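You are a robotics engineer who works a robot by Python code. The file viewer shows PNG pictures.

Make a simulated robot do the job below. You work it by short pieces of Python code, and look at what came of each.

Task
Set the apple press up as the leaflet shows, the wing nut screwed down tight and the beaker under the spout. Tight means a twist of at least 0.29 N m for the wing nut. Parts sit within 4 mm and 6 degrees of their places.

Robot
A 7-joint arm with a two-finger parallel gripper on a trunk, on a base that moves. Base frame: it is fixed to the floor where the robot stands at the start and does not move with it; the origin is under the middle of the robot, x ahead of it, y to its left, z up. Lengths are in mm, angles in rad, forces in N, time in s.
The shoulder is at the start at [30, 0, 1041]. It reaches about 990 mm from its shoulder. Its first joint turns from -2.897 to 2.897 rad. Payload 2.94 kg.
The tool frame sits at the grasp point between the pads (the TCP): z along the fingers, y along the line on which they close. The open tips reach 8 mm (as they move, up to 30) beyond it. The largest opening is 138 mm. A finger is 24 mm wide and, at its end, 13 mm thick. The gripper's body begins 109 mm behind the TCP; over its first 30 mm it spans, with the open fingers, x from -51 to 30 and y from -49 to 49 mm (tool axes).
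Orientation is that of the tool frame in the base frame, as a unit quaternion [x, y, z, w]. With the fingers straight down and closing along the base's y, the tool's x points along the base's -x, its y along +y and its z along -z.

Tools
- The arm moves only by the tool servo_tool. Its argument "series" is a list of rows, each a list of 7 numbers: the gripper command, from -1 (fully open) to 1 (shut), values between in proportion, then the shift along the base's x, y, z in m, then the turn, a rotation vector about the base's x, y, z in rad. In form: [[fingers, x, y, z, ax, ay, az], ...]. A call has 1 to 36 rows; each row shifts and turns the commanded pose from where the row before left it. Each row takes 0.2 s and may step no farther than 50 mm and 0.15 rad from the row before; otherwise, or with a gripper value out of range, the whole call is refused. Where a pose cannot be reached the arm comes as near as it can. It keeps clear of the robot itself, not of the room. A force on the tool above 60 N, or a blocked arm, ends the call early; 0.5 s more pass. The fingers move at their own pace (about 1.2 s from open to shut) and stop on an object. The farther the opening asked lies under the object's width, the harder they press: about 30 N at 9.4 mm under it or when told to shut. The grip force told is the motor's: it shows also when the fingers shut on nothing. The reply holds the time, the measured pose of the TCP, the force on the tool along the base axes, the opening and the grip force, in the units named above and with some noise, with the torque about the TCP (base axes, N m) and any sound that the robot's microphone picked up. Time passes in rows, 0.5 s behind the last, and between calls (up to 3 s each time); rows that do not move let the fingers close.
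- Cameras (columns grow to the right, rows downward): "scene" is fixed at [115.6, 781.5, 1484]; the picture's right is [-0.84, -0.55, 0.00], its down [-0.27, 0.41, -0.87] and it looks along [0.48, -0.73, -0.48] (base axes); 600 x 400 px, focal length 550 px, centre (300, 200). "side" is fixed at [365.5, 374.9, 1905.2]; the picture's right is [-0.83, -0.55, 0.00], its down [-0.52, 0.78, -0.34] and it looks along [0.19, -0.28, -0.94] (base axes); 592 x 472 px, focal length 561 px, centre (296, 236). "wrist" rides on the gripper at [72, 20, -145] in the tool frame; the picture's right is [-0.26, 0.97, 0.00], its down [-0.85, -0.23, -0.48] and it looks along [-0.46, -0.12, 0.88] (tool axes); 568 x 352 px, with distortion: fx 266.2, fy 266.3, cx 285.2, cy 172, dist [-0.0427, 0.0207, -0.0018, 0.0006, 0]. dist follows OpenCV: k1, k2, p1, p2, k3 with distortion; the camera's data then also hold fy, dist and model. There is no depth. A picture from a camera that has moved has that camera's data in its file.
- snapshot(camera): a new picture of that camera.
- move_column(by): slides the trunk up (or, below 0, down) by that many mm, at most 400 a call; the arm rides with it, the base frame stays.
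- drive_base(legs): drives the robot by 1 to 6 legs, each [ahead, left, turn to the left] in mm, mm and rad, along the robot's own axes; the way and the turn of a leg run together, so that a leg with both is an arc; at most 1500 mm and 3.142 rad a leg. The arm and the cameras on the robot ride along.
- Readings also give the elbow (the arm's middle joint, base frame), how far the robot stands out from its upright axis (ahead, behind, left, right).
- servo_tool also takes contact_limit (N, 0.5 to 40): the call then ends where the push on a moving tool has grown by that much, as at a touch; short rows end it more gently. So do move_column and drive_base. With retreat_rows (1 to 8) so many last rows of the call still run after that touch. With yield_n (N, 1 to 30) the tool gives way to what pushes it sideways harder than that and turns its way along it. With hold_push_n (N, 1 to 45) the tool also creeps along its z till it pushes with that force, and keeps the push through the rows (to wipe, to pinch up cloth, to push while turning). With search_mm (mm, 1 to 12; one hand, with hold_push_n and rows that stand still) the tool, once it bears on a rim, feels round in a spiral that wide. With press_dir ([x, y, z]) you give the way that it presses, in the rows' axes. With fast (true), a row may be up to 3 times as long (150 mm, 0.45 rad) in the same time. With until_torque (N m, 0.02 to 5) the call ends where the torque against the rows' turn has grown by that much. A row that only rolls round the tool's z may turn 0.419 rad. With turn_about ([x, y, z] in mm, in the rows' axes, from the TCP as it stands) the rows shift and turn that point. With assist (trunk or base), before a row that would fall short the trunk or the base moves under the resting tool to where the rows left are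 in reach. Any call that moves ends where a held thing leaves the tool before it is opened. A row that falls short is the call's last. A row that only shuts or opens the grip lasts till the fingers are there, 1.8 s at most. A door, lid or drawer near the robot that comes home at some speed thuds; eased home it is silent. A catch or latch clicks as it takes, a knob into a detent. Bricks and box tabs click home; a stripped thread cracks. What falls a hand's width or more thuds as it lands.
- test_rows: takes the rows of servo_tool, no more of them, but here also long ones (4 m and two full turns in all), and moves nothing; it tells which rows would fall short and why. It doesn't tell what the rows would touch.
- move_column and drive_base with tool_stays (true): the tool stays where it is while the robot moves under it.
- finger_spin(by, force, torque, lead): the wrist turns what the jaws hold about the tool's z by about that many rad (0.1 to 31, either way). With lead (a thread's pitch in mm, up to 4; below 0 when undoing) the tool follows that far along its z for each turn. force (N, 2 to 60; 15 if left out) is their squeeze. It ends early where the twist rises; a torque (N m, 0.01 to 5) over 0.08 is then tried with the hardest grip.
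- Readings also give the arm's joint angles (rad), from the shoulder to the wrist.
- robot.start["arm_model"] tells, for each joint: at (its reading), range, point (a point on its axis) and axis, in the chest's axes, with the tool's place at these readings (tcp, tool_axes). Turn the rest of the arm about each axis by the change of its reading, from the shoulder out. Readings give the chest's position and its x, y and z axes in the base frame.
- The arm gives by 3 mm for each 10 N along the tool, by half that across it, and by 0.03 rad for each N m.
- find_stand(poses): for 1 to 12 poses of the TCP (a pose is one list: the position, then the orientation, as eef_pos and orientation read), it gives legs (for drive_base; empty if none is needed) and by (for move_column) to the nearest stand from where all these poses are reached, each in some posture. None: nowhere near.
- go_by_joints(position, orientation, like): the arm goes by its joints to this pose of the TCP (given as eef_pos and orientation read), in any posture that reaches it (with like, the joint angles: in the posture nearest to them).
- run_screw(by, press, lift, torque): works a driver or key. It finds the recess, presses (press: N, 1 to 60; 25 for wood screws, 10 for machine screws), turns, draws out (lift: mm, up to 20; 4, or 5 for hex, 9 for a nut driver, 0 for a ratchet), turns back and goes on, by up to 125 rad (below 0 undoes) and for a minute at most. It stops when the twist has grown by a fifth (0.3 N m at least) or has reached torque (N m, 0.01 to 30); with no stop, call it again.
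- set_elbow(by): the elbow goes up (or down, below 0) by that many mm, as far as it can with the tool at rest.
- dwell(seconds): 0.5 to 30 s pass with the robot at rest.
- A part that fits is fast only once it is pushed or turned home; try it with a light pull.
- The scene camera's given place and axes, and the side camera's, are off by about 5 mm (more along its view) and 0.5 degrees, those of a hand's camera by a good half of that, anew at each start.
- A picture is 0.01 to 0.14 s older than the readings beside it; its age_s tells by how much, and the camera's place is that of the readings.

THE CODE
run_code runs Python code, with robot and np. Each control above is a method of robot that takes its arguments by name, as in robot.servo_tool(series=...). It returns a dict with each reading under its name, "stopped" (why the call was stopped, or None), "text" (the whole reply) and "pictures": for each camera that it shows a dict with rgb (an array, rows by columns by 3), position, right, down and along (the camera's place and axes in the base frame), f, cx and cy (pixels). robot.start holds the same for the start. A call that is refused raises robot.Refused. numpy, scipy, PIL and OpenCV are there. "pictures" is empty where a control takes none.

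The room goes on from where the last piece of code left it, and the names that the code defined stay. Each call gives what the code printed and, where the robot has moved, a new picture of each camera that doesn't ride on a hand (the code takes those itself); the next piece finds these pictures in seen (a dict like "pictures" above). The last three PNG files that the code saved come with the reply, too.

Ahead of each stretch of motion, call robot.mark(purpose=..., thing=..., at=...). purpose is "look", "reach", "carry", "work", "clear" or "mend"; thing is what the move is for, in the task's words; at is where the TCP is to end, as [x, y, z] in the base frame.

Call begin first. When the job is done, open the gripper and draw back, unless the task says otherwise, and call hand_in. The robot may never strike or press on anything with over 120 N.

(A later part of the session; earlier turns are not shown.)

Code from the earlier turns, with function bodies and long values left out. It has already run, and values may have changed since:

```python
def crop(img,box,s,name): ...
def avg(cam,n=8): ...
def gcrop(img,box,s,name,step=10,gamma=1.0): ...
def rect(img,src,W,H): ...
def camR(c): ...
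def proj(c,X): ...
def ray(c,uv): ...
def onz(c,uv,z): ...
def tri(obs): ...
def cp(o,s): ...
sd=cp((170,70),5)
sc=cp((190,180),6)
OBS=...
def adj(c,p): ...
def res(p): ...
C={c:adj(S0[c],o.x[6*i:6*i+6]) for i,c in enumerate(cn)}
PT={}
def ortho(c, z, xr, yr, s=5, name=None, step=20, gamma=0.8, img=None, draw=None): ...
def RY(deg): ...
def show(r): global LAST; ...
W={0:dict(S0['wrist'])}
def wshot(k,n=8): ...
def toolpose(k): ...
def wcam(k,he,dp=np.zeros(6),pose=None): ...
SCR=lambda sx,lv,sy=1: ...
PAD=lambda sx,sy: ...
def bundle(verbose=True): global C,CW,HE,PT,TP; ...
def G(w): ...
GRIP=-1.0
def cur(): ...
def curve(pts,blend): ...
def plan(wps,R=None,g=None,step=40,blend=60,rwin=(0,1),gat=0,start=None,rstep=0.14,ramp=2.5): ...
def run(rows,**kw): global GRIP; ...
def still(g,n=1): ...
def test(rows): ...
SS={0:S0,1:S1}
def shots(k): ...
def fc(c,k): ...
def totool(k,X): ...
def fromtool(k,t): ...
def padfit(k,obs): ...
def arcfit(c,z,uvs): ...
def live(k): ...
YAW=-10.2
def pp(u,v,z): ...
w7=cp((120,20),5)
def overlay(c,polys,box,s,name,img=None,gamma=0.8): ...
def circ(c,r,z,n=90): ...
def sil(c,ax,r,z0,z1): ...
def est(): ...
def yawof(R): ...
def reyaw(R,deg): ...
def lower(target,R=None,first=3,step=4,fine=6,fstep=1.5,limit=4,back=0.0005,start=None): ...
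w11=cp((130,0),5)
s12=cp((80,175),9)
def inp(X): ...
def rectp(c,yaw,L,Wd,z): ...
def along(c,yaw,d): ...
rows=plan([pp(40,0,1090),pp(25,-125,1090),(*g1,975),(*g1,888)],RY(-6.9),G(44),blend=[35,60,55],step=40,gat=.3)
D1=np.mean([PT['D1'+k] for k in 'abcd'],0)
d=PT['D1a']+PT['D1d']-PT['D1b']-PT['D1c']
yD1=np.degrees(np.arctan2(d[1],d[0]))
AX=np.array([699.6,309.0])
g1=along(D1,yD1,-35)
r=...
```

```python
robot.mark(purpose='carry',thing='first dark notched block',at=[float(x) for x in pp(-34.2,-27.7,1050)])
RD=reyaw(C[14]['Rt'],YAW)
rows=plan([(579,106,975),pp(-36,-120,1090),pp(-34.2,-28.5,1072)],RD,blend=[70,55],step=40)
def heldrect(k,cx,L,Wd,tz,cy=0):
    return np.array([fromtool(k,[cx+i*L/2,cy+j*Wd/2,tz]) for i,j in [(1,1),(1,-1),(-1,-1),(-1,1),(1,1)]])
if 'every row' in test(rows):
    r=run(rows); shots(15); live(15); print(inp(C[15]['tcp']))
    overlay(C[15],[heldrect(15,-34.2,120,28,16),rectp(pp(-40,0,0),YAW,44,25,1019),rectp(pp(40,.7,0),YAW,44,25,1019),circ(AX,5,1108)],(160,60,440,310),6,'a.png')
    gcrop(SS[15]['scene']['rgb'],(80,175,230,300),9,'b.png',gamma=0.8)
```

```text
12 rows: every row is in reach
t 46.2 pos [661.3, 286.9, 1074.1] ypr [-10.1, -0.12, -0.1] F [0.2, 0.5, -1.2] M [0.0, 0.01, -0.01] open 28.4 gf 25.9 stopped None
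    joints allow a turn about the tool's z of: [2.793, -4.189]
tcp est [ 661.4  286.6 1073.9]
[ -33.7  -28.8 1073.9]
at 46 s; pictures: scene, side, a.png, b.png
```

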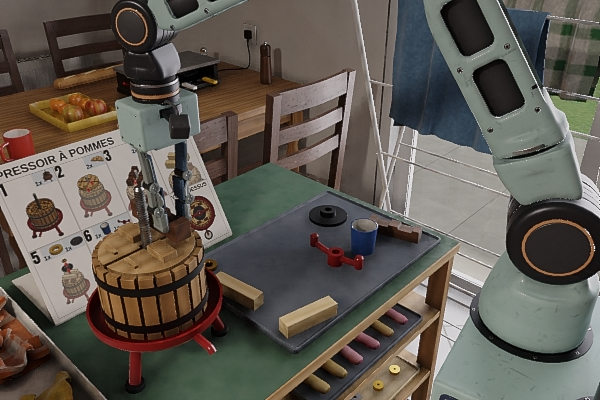

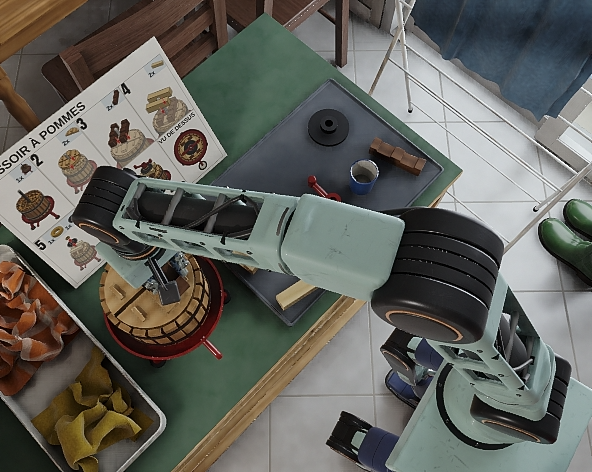

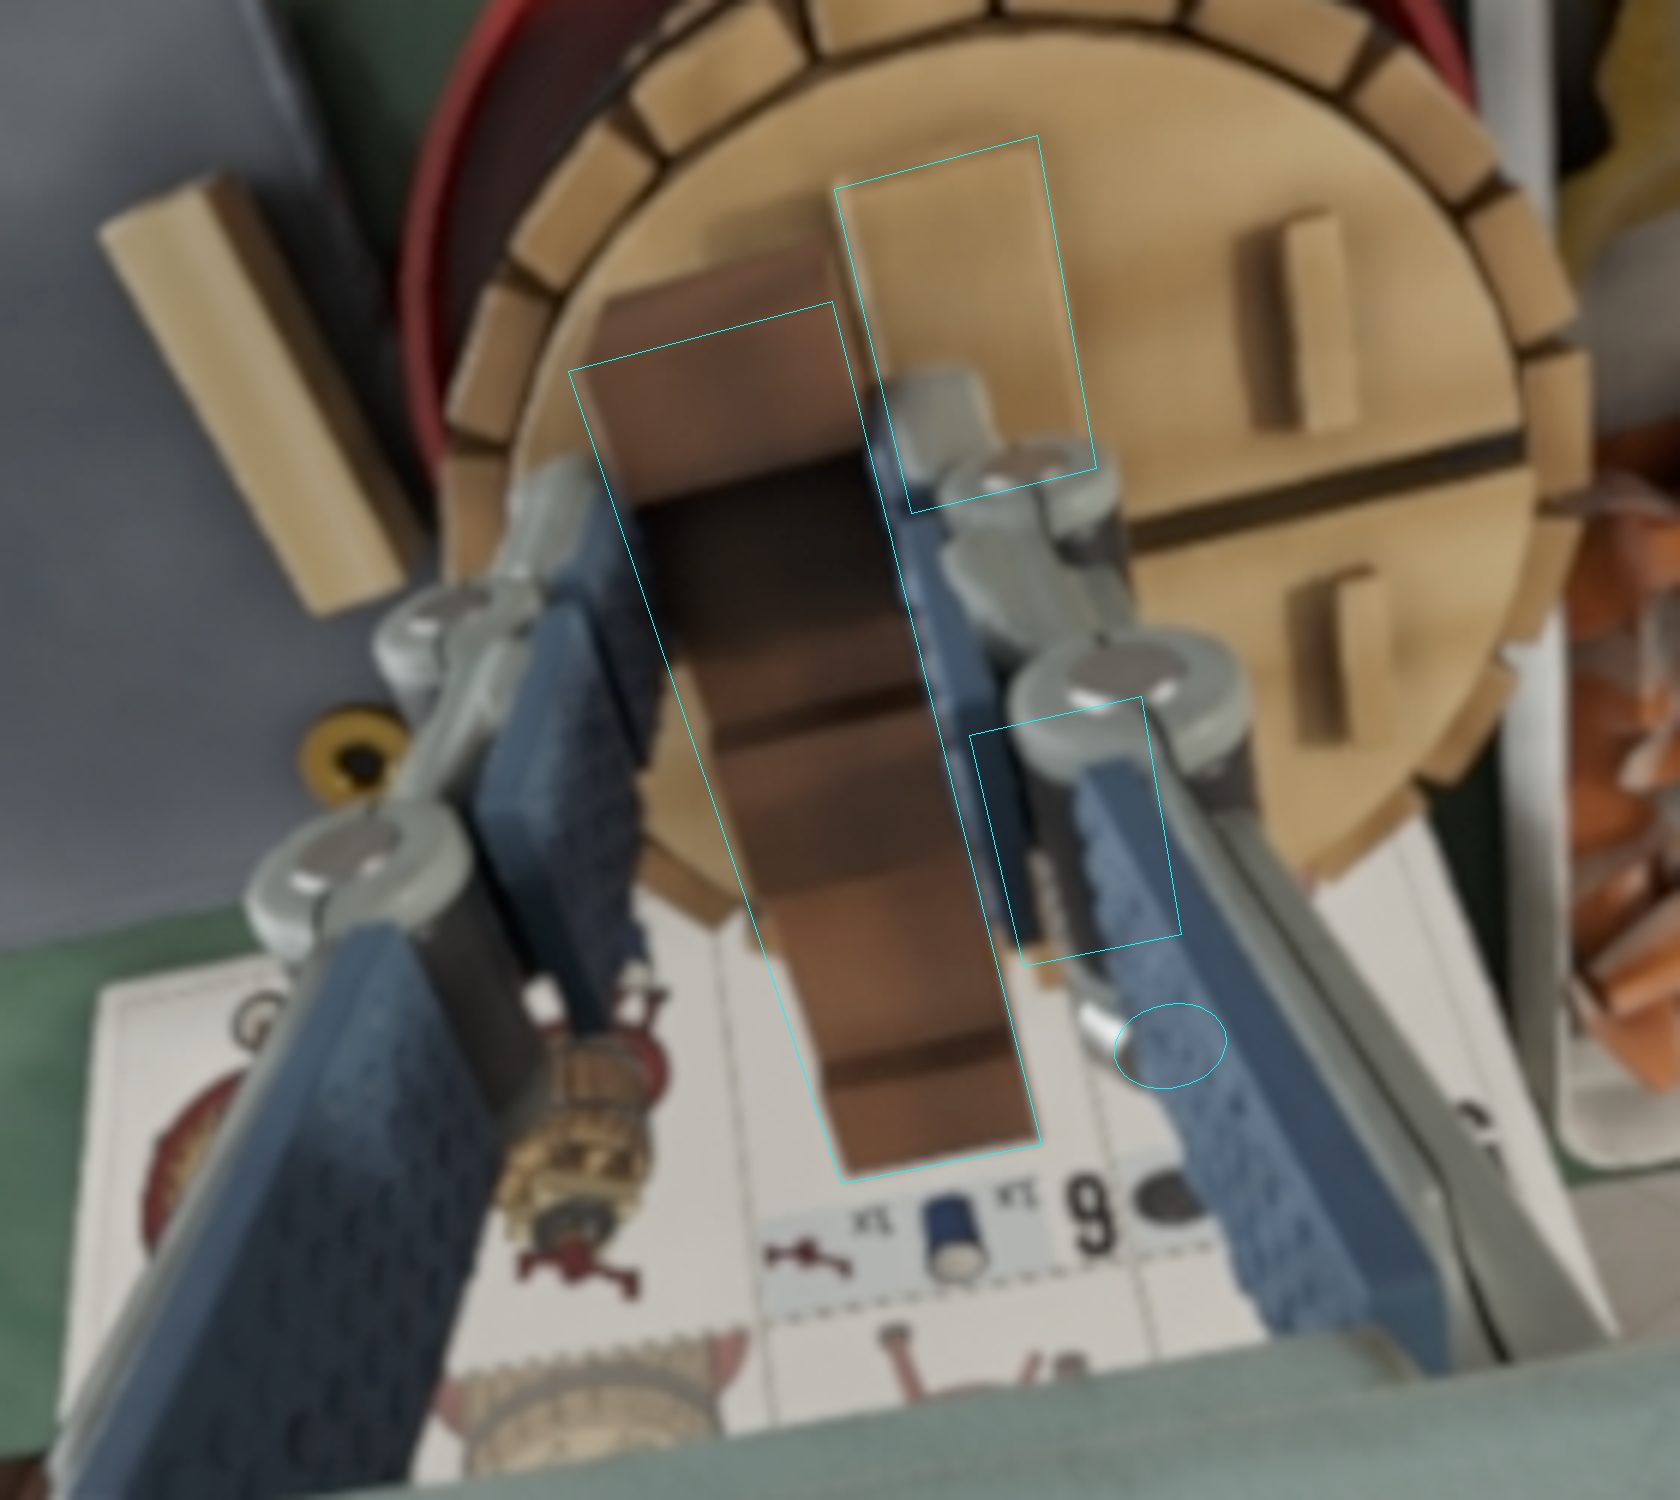

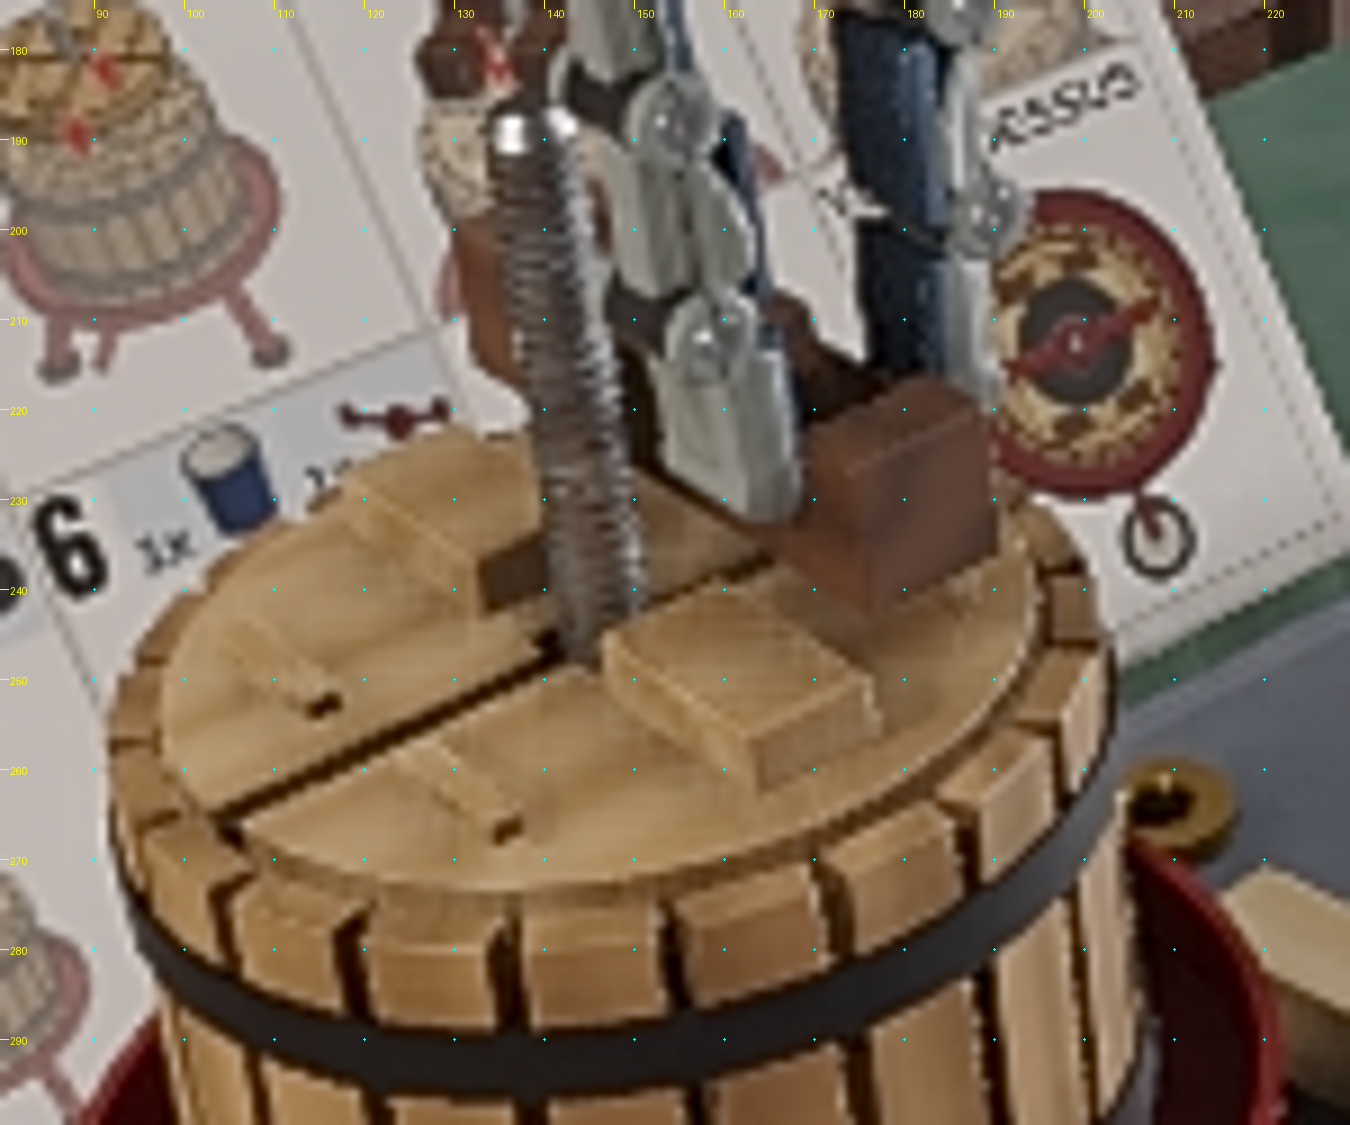

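```python
r=lower(pp(-34.2,-28.2,1045.5),RD,first=3,step=4,start=toolpose(15))
shots(16); live(16); print(inp(C[16]['tcp']))
overlay(C[16],[rectp(pp(0,-28,0),YAW,120,28,1034.3),rectp(pp(-40,0,0),YAW,44,25,1019),circ(AX,5,1108)],(160,60,440,310),5,'a.png')
gcrop(SS[16]['scene']['rgb'],(80,175,230,300),8,'b.png',gamma=0.8)
```

```text
t 48.4 pos [660.8, 287.0, 1057.0] ypr [-10.67, 0.01, 0.11] F [-1.0, 0.1, -0.3] M [0.02, 0.04, 0.03] open 28.4 gf 26.4 stopped None
    joints allow a turn about the tool's z of: [3.316, -4.189] | a touch in row 6; it went on from row 11
tcp est [ 661.4  286.4 1057.8]
[ -33.6  -29.  1057.8]
at 48 s; pictures: scene, side, a.png, b.png
```

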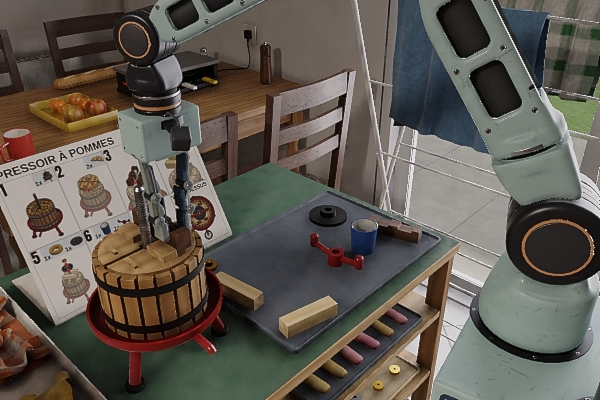

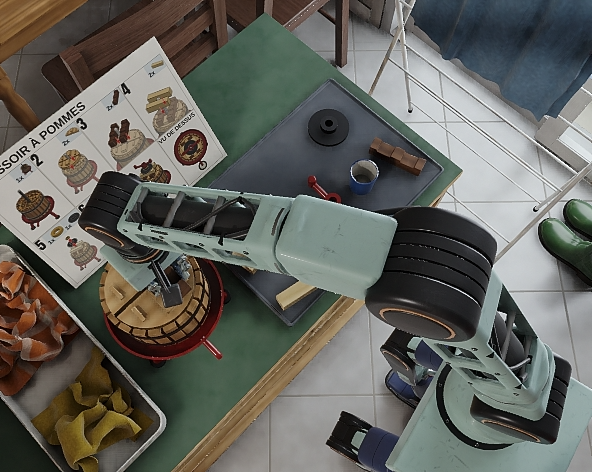

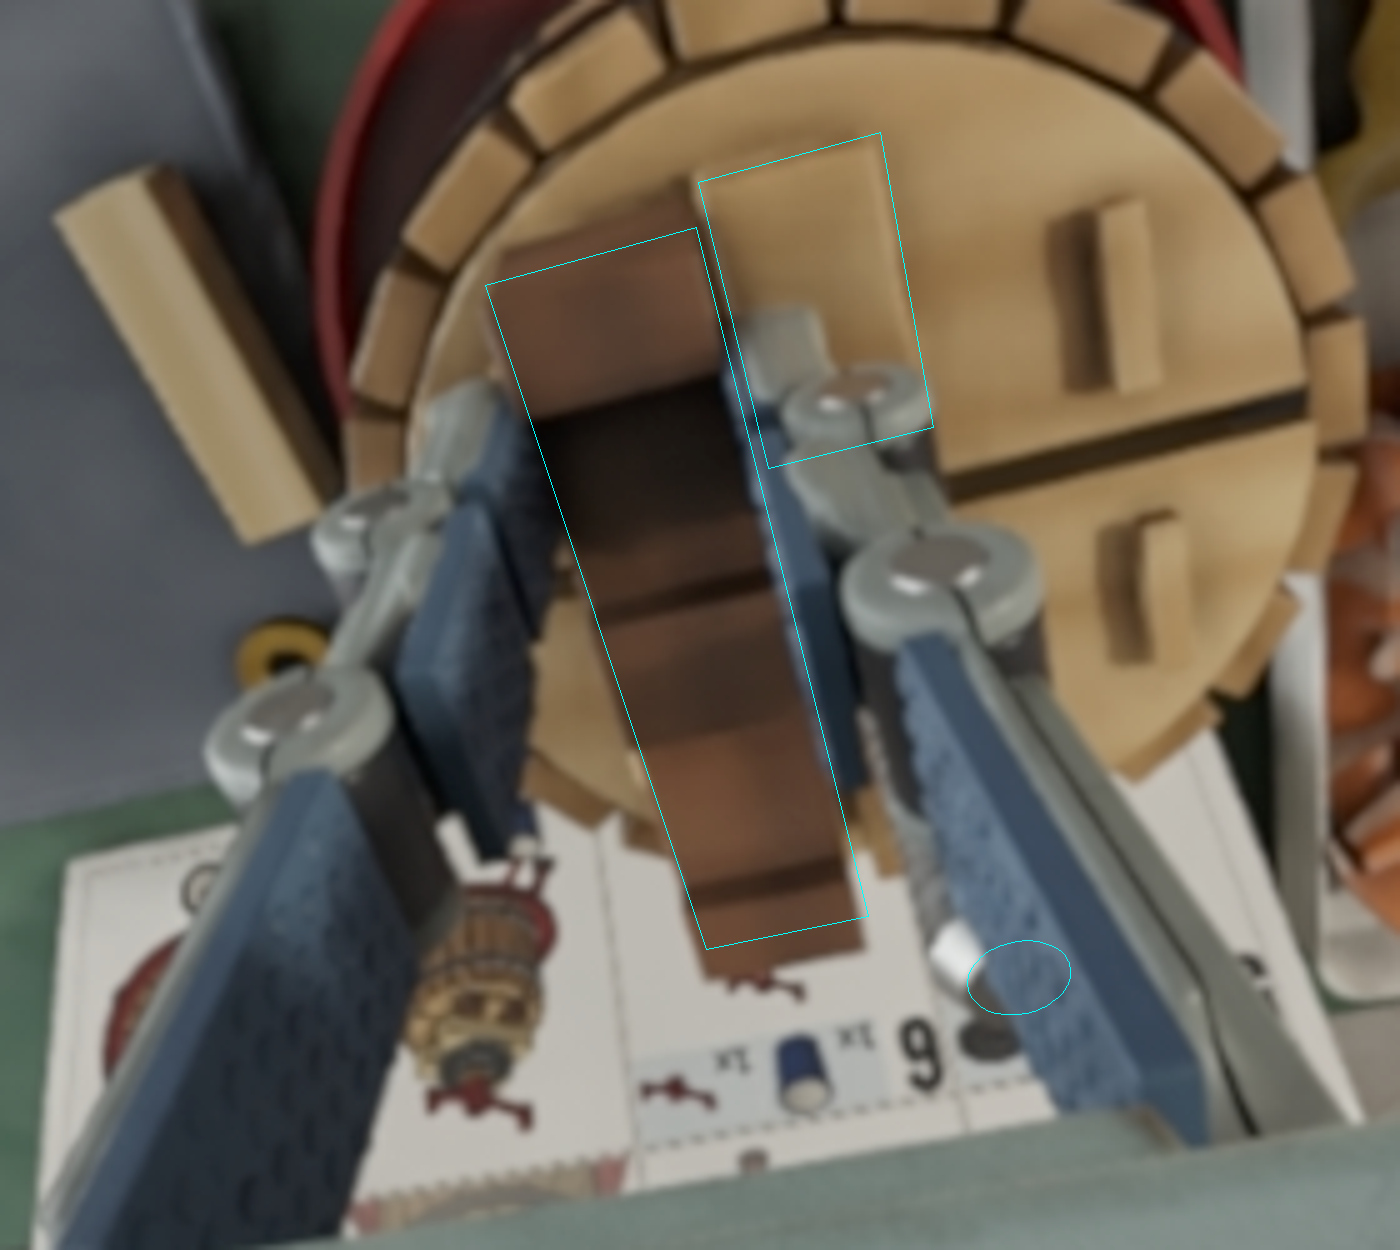

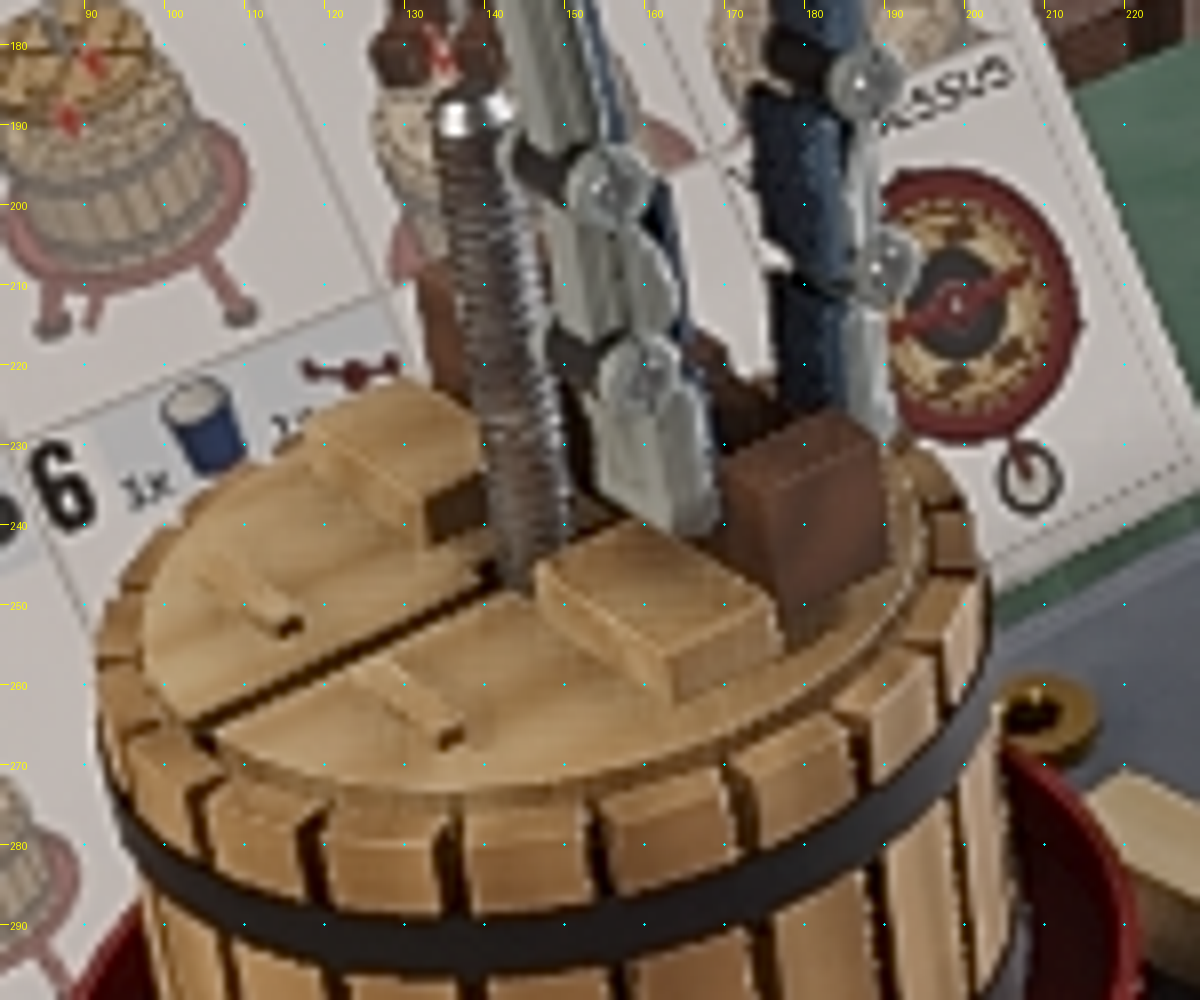

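```python
dv=(pp(-0.3,1.2,0)-pp(0,0,0))/1000
rows=[[GRIP,float(dv[0]),float(dv[1]),0,0,0,float(np.radians(.5))]]+[[GRIP,0,0,-.0005,0,0,0]]+[[GRIP,0,0,-.0015,0,0,0]]*7+[[GRIP,0,0,.0003,0,0,0]]
r=run(rows,contact_limit=4,retreat_rows=1)
shots(16); live(16); print(inp(C[16]['tcp']))
overlay(C[16],[rectp(pp(0,-27.5,0),YAW,120,28,1034.3),rectp(pp(-40,0,0),YAW,44,25,1019),circ(AX,5,1108)],(160,60,440,310),5,'a.png')
gcrop(SS[16]['scene']['rgb'],(80,175,230,300),8,'b.png',gamma=0.8)
```

```text
t 50.0 pos [661.0, 289.1, 1057.3] ypr [-10.21, 0.13, 0.22] F [0.1, -0.9, -1.1] M [0.01, 0.03, 0.02] open 28.4 gf 26.4 stopped None
    joints allow a turn about the tool's z of: [3.316, -4.189] | a touch in row 4; it went on from row 10
tcp est [ 660.4  288.4 1057.7]
[ -34.9  -27.2 1057.7]
at 50 s; pictures: scene, side, a.png, b.png
```

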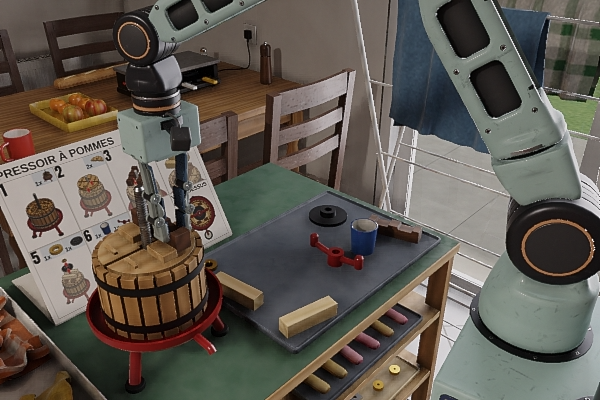

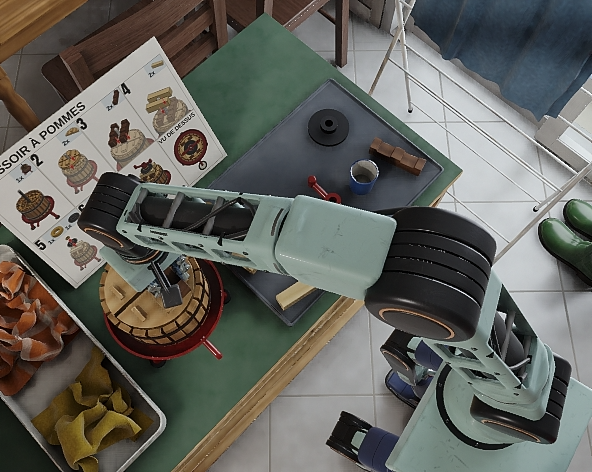

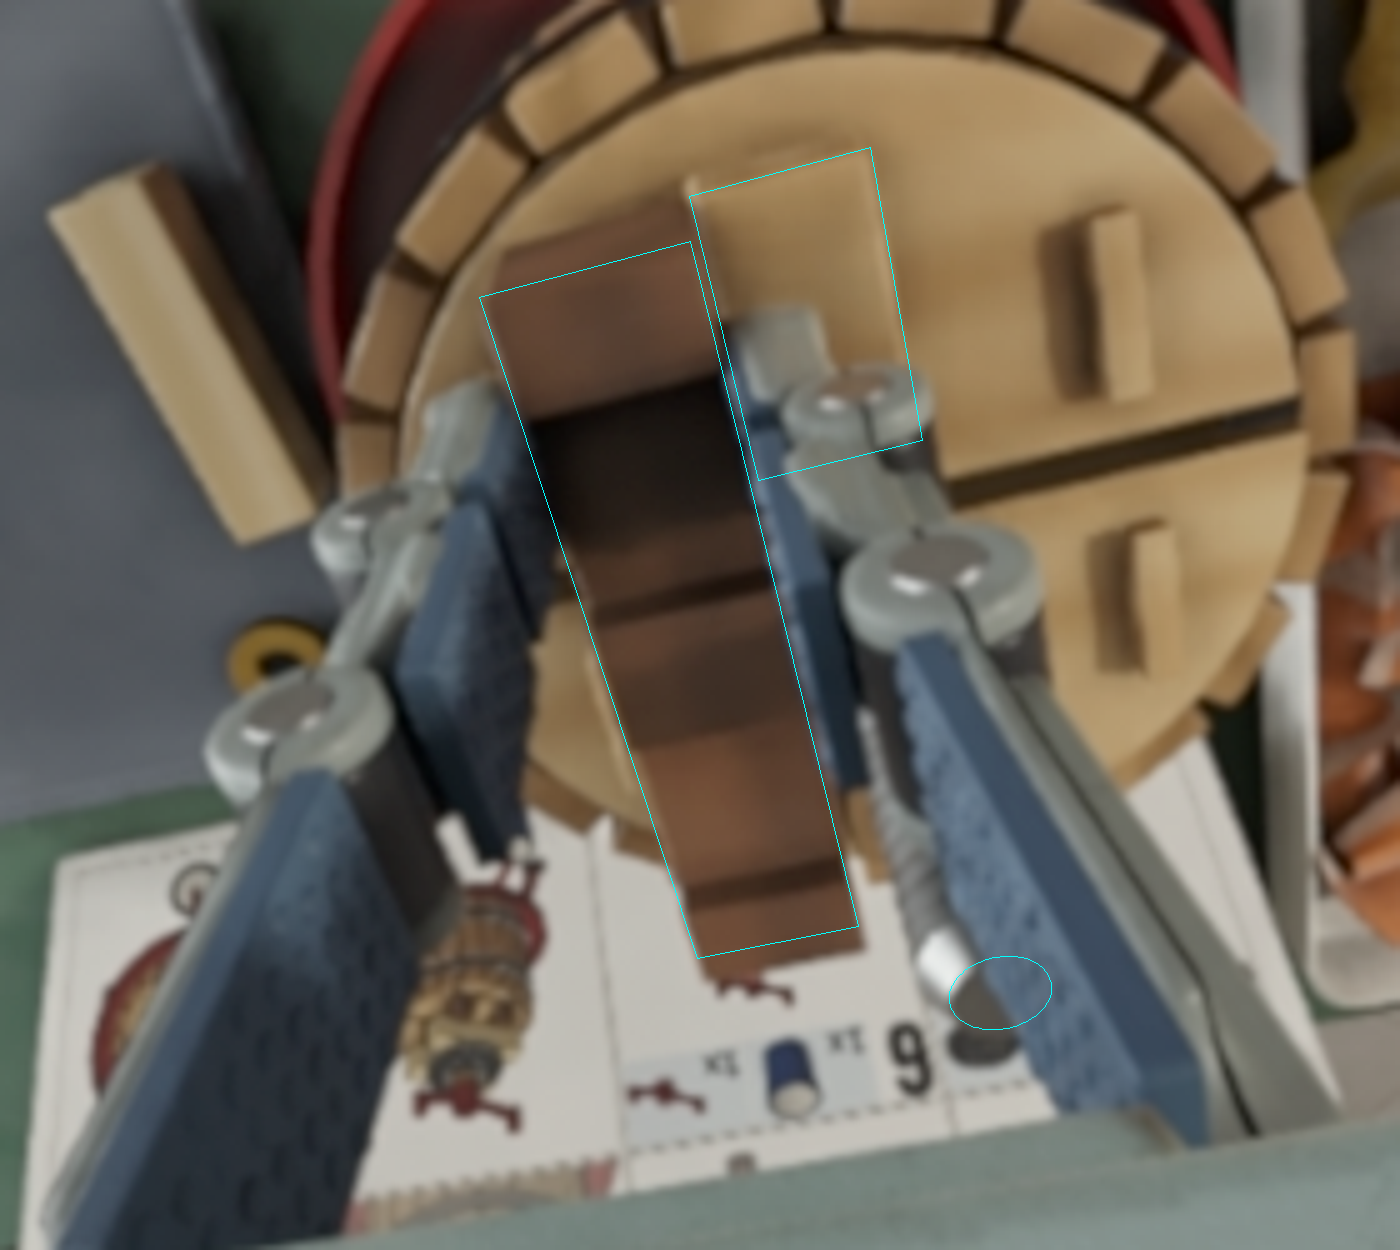

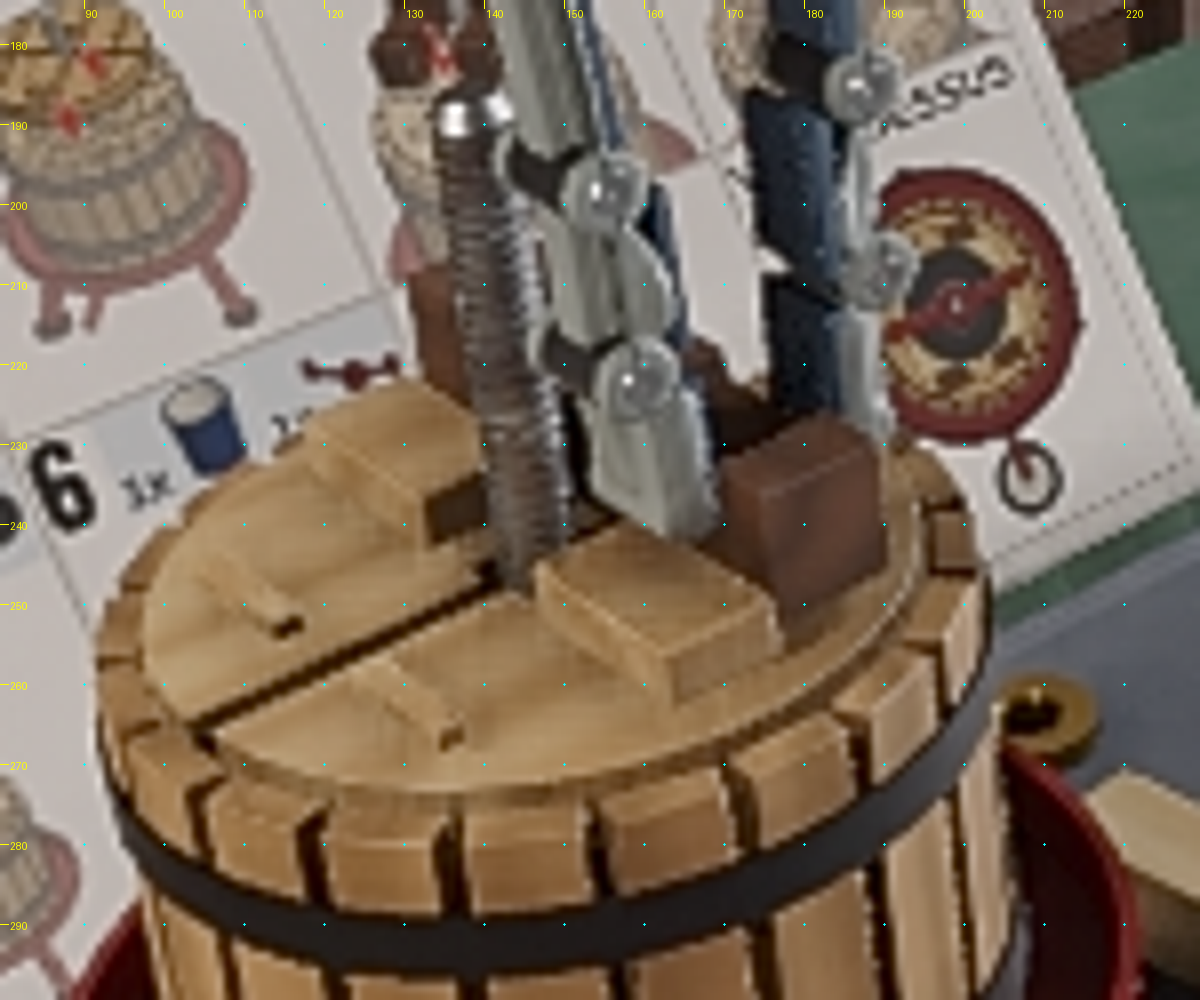

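```python
w16=cp((160,60),5); s16=cp((80,175),8)
for a,b in [((703,247),(768,490)),((480,309),(880,443)),((686,198),(792,627)),((505,250),(888,565))]:
    X,e=tri([(C[16],np.array(w16(*a))),(C['scene'],np.array(s16(*b)))]); print(inp(X),totool(16,X),e)
print('ribs')
for a,b,c in [((1110,404),(1016,273),(437,737)),((1152,394),(1074,256),(397,757))]:
    X,e=tri([(C[16],np.array(w16(*a))),(C[12],np.array(w11(*b))),(C['scene'],np.array(s12(*c)))]); print(inp(X),e)
gcrop(W[12]['rgb'],(155,30,245,180),10,'a.png',step=10,gamma=1.0)
gcrop(SS[13]['scene']['rgb'],(95,215,205,280),15,'b.png',gamma=1.0)
gcrop(W[16]['rgb'],(240,90,340,260),9,'c.png',step=10,gamma=.7)
```

```text
[ -61.5  -12.1 1043.5] [26.5 15.1 14.4] [-0.3 -0.1 -0.7 -0. ]
[ -59.9  -40.8 1039.8] [ 25.  -13.6  17.9] [ 0.2  0.1  0.4 -0.1]
[ -60.4  -13.5 1011.6] [25.3 13.7 46.3] [-0.5 -0.2 -1.2 -0. ]
[ -59.8  -39.9 1012.5] [ 24.8 -12.7  45.3] [ 0.2  0.1  0.5 -0.1]
ribs
[ -11.8   42.2 1009.9] [-0.6  0.8  0.2 -0.6 -0.6  0.3]
[ -11.7   49.1 1009.5] [-0.2  0.6  0.1 -0.4 -0.2  0.3]
at 50 s; pictures: a.png, b.png, c.png
```

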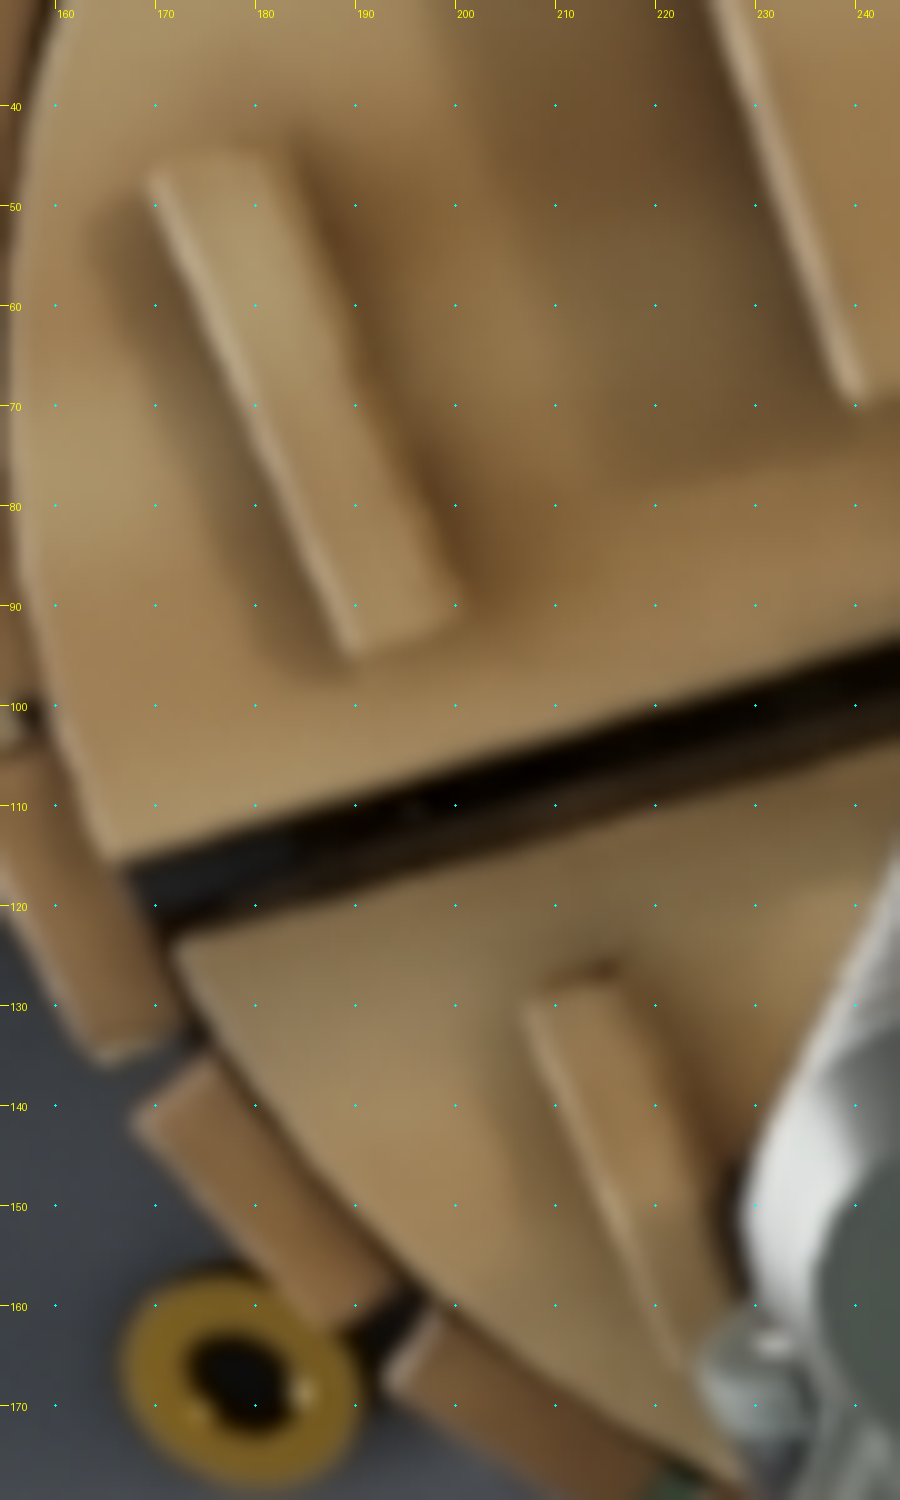

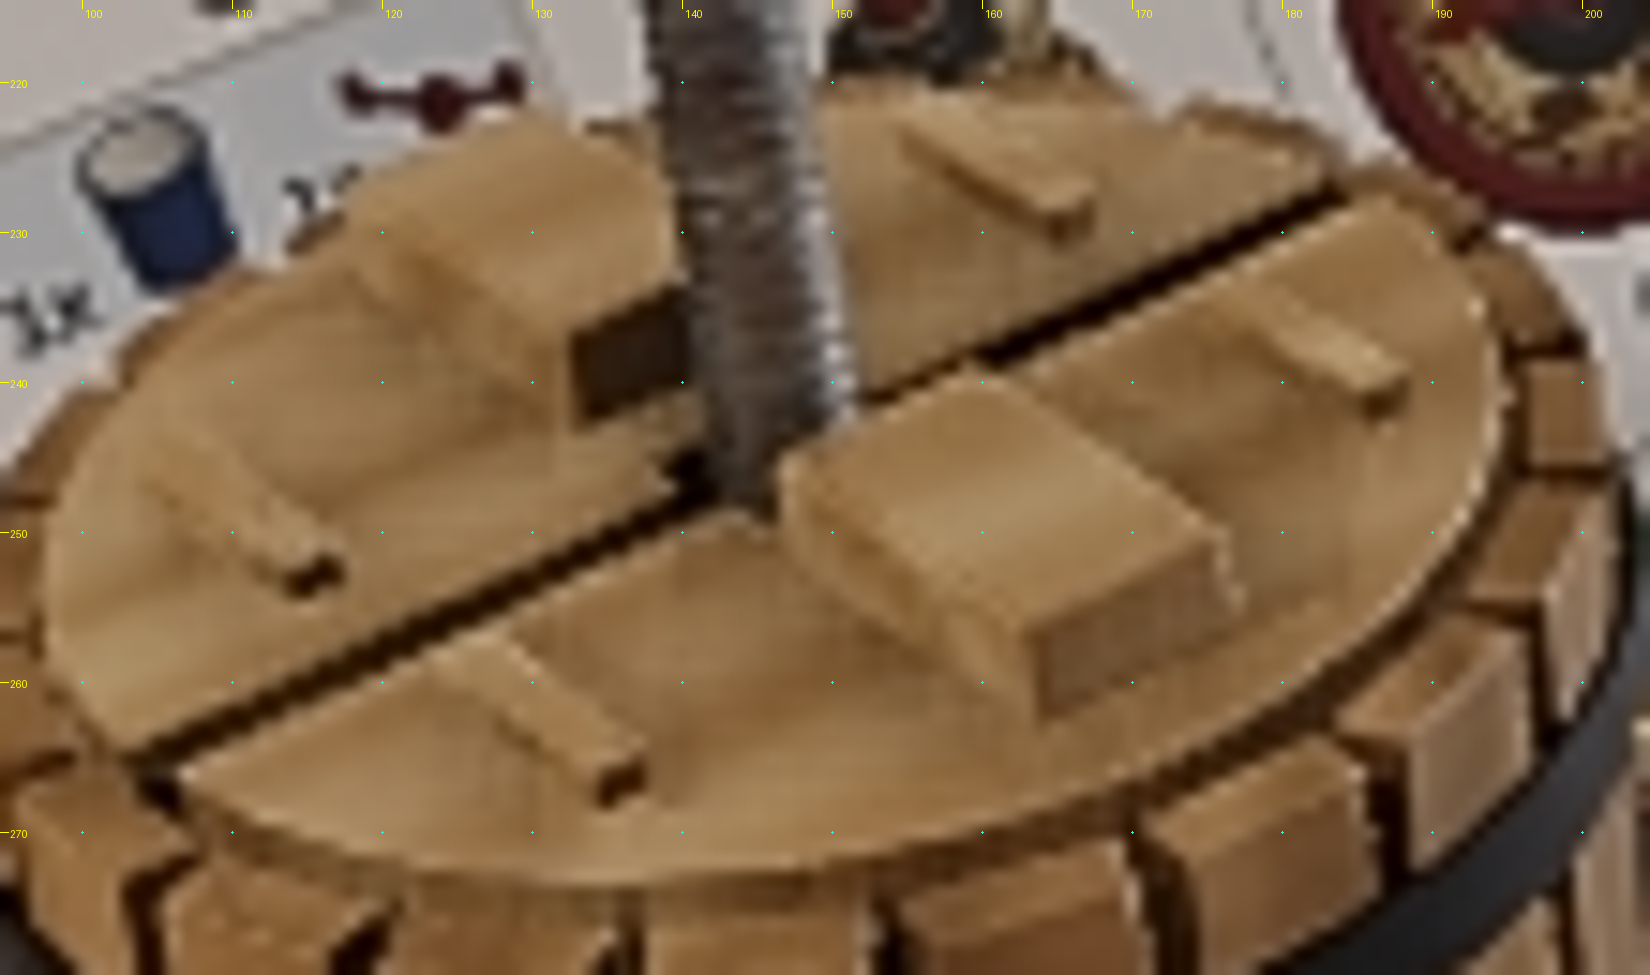

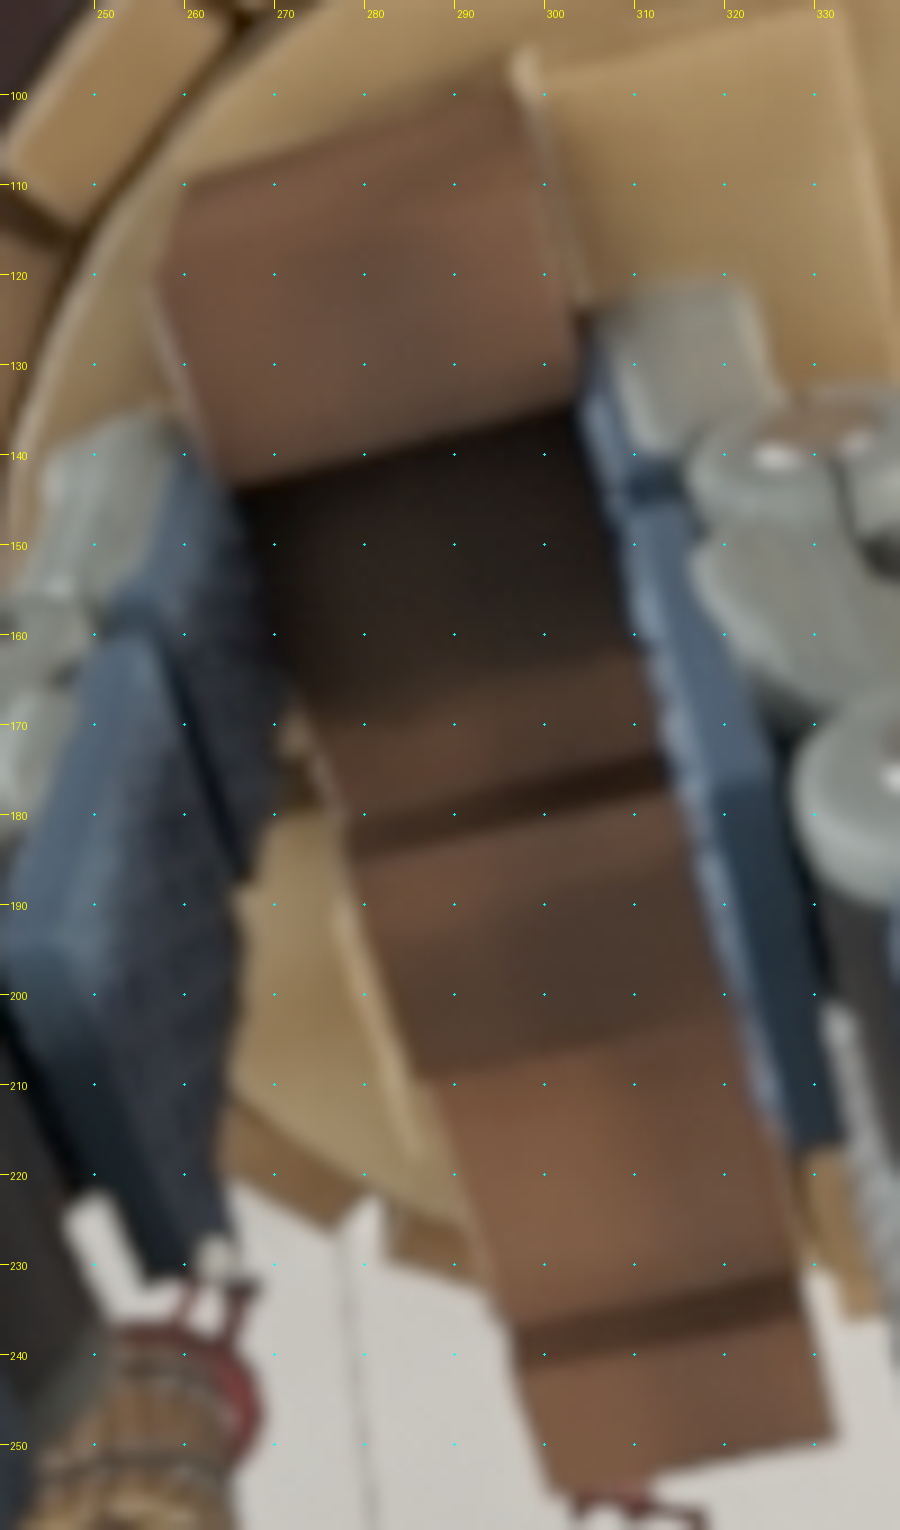

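```python
robot.mark(purpose='work',thing='first dark notched block',at=[float(x) for x in pp(-34.2,-27.5,1050)])
r=run([[GRIP,0,0,-.001,0,0,0]]*2+still(GRIP,3))
shots(17); live(17); print(inp(C[17]['tcp']))
gcrop(W[17]['rgb'],(240,90,340,260),9,'c.png',step=10,gamma=.7)
gcrop(SS[17]['scene']['rgb'],(95,185,205,280),13,'b.png',gamma=.8)
gcrop(SS[17]['side']['rgb'],(95,245,225,350),11,'a.png',gamma=.8)
```

```text
t 51.1 pos [661.6, 288.3, 1055.8] ypr [-10.21, 0.13, 0.22] F [1.0, 0.7, -0.6] M [-0.03, 0.02, 0.02] open 28.4 gf 25.8 stopped None
    mean force: [-0.04, 0.11, -0.78] | joints allow a turn about the tool's z of: [3.316, -4.189]
tcp est [ 661.7  288.  1055.4]
[ -33.6  -27.3 1055.4]
at 51 s; pictures: scene, side, c.png, b.png, a.png
```

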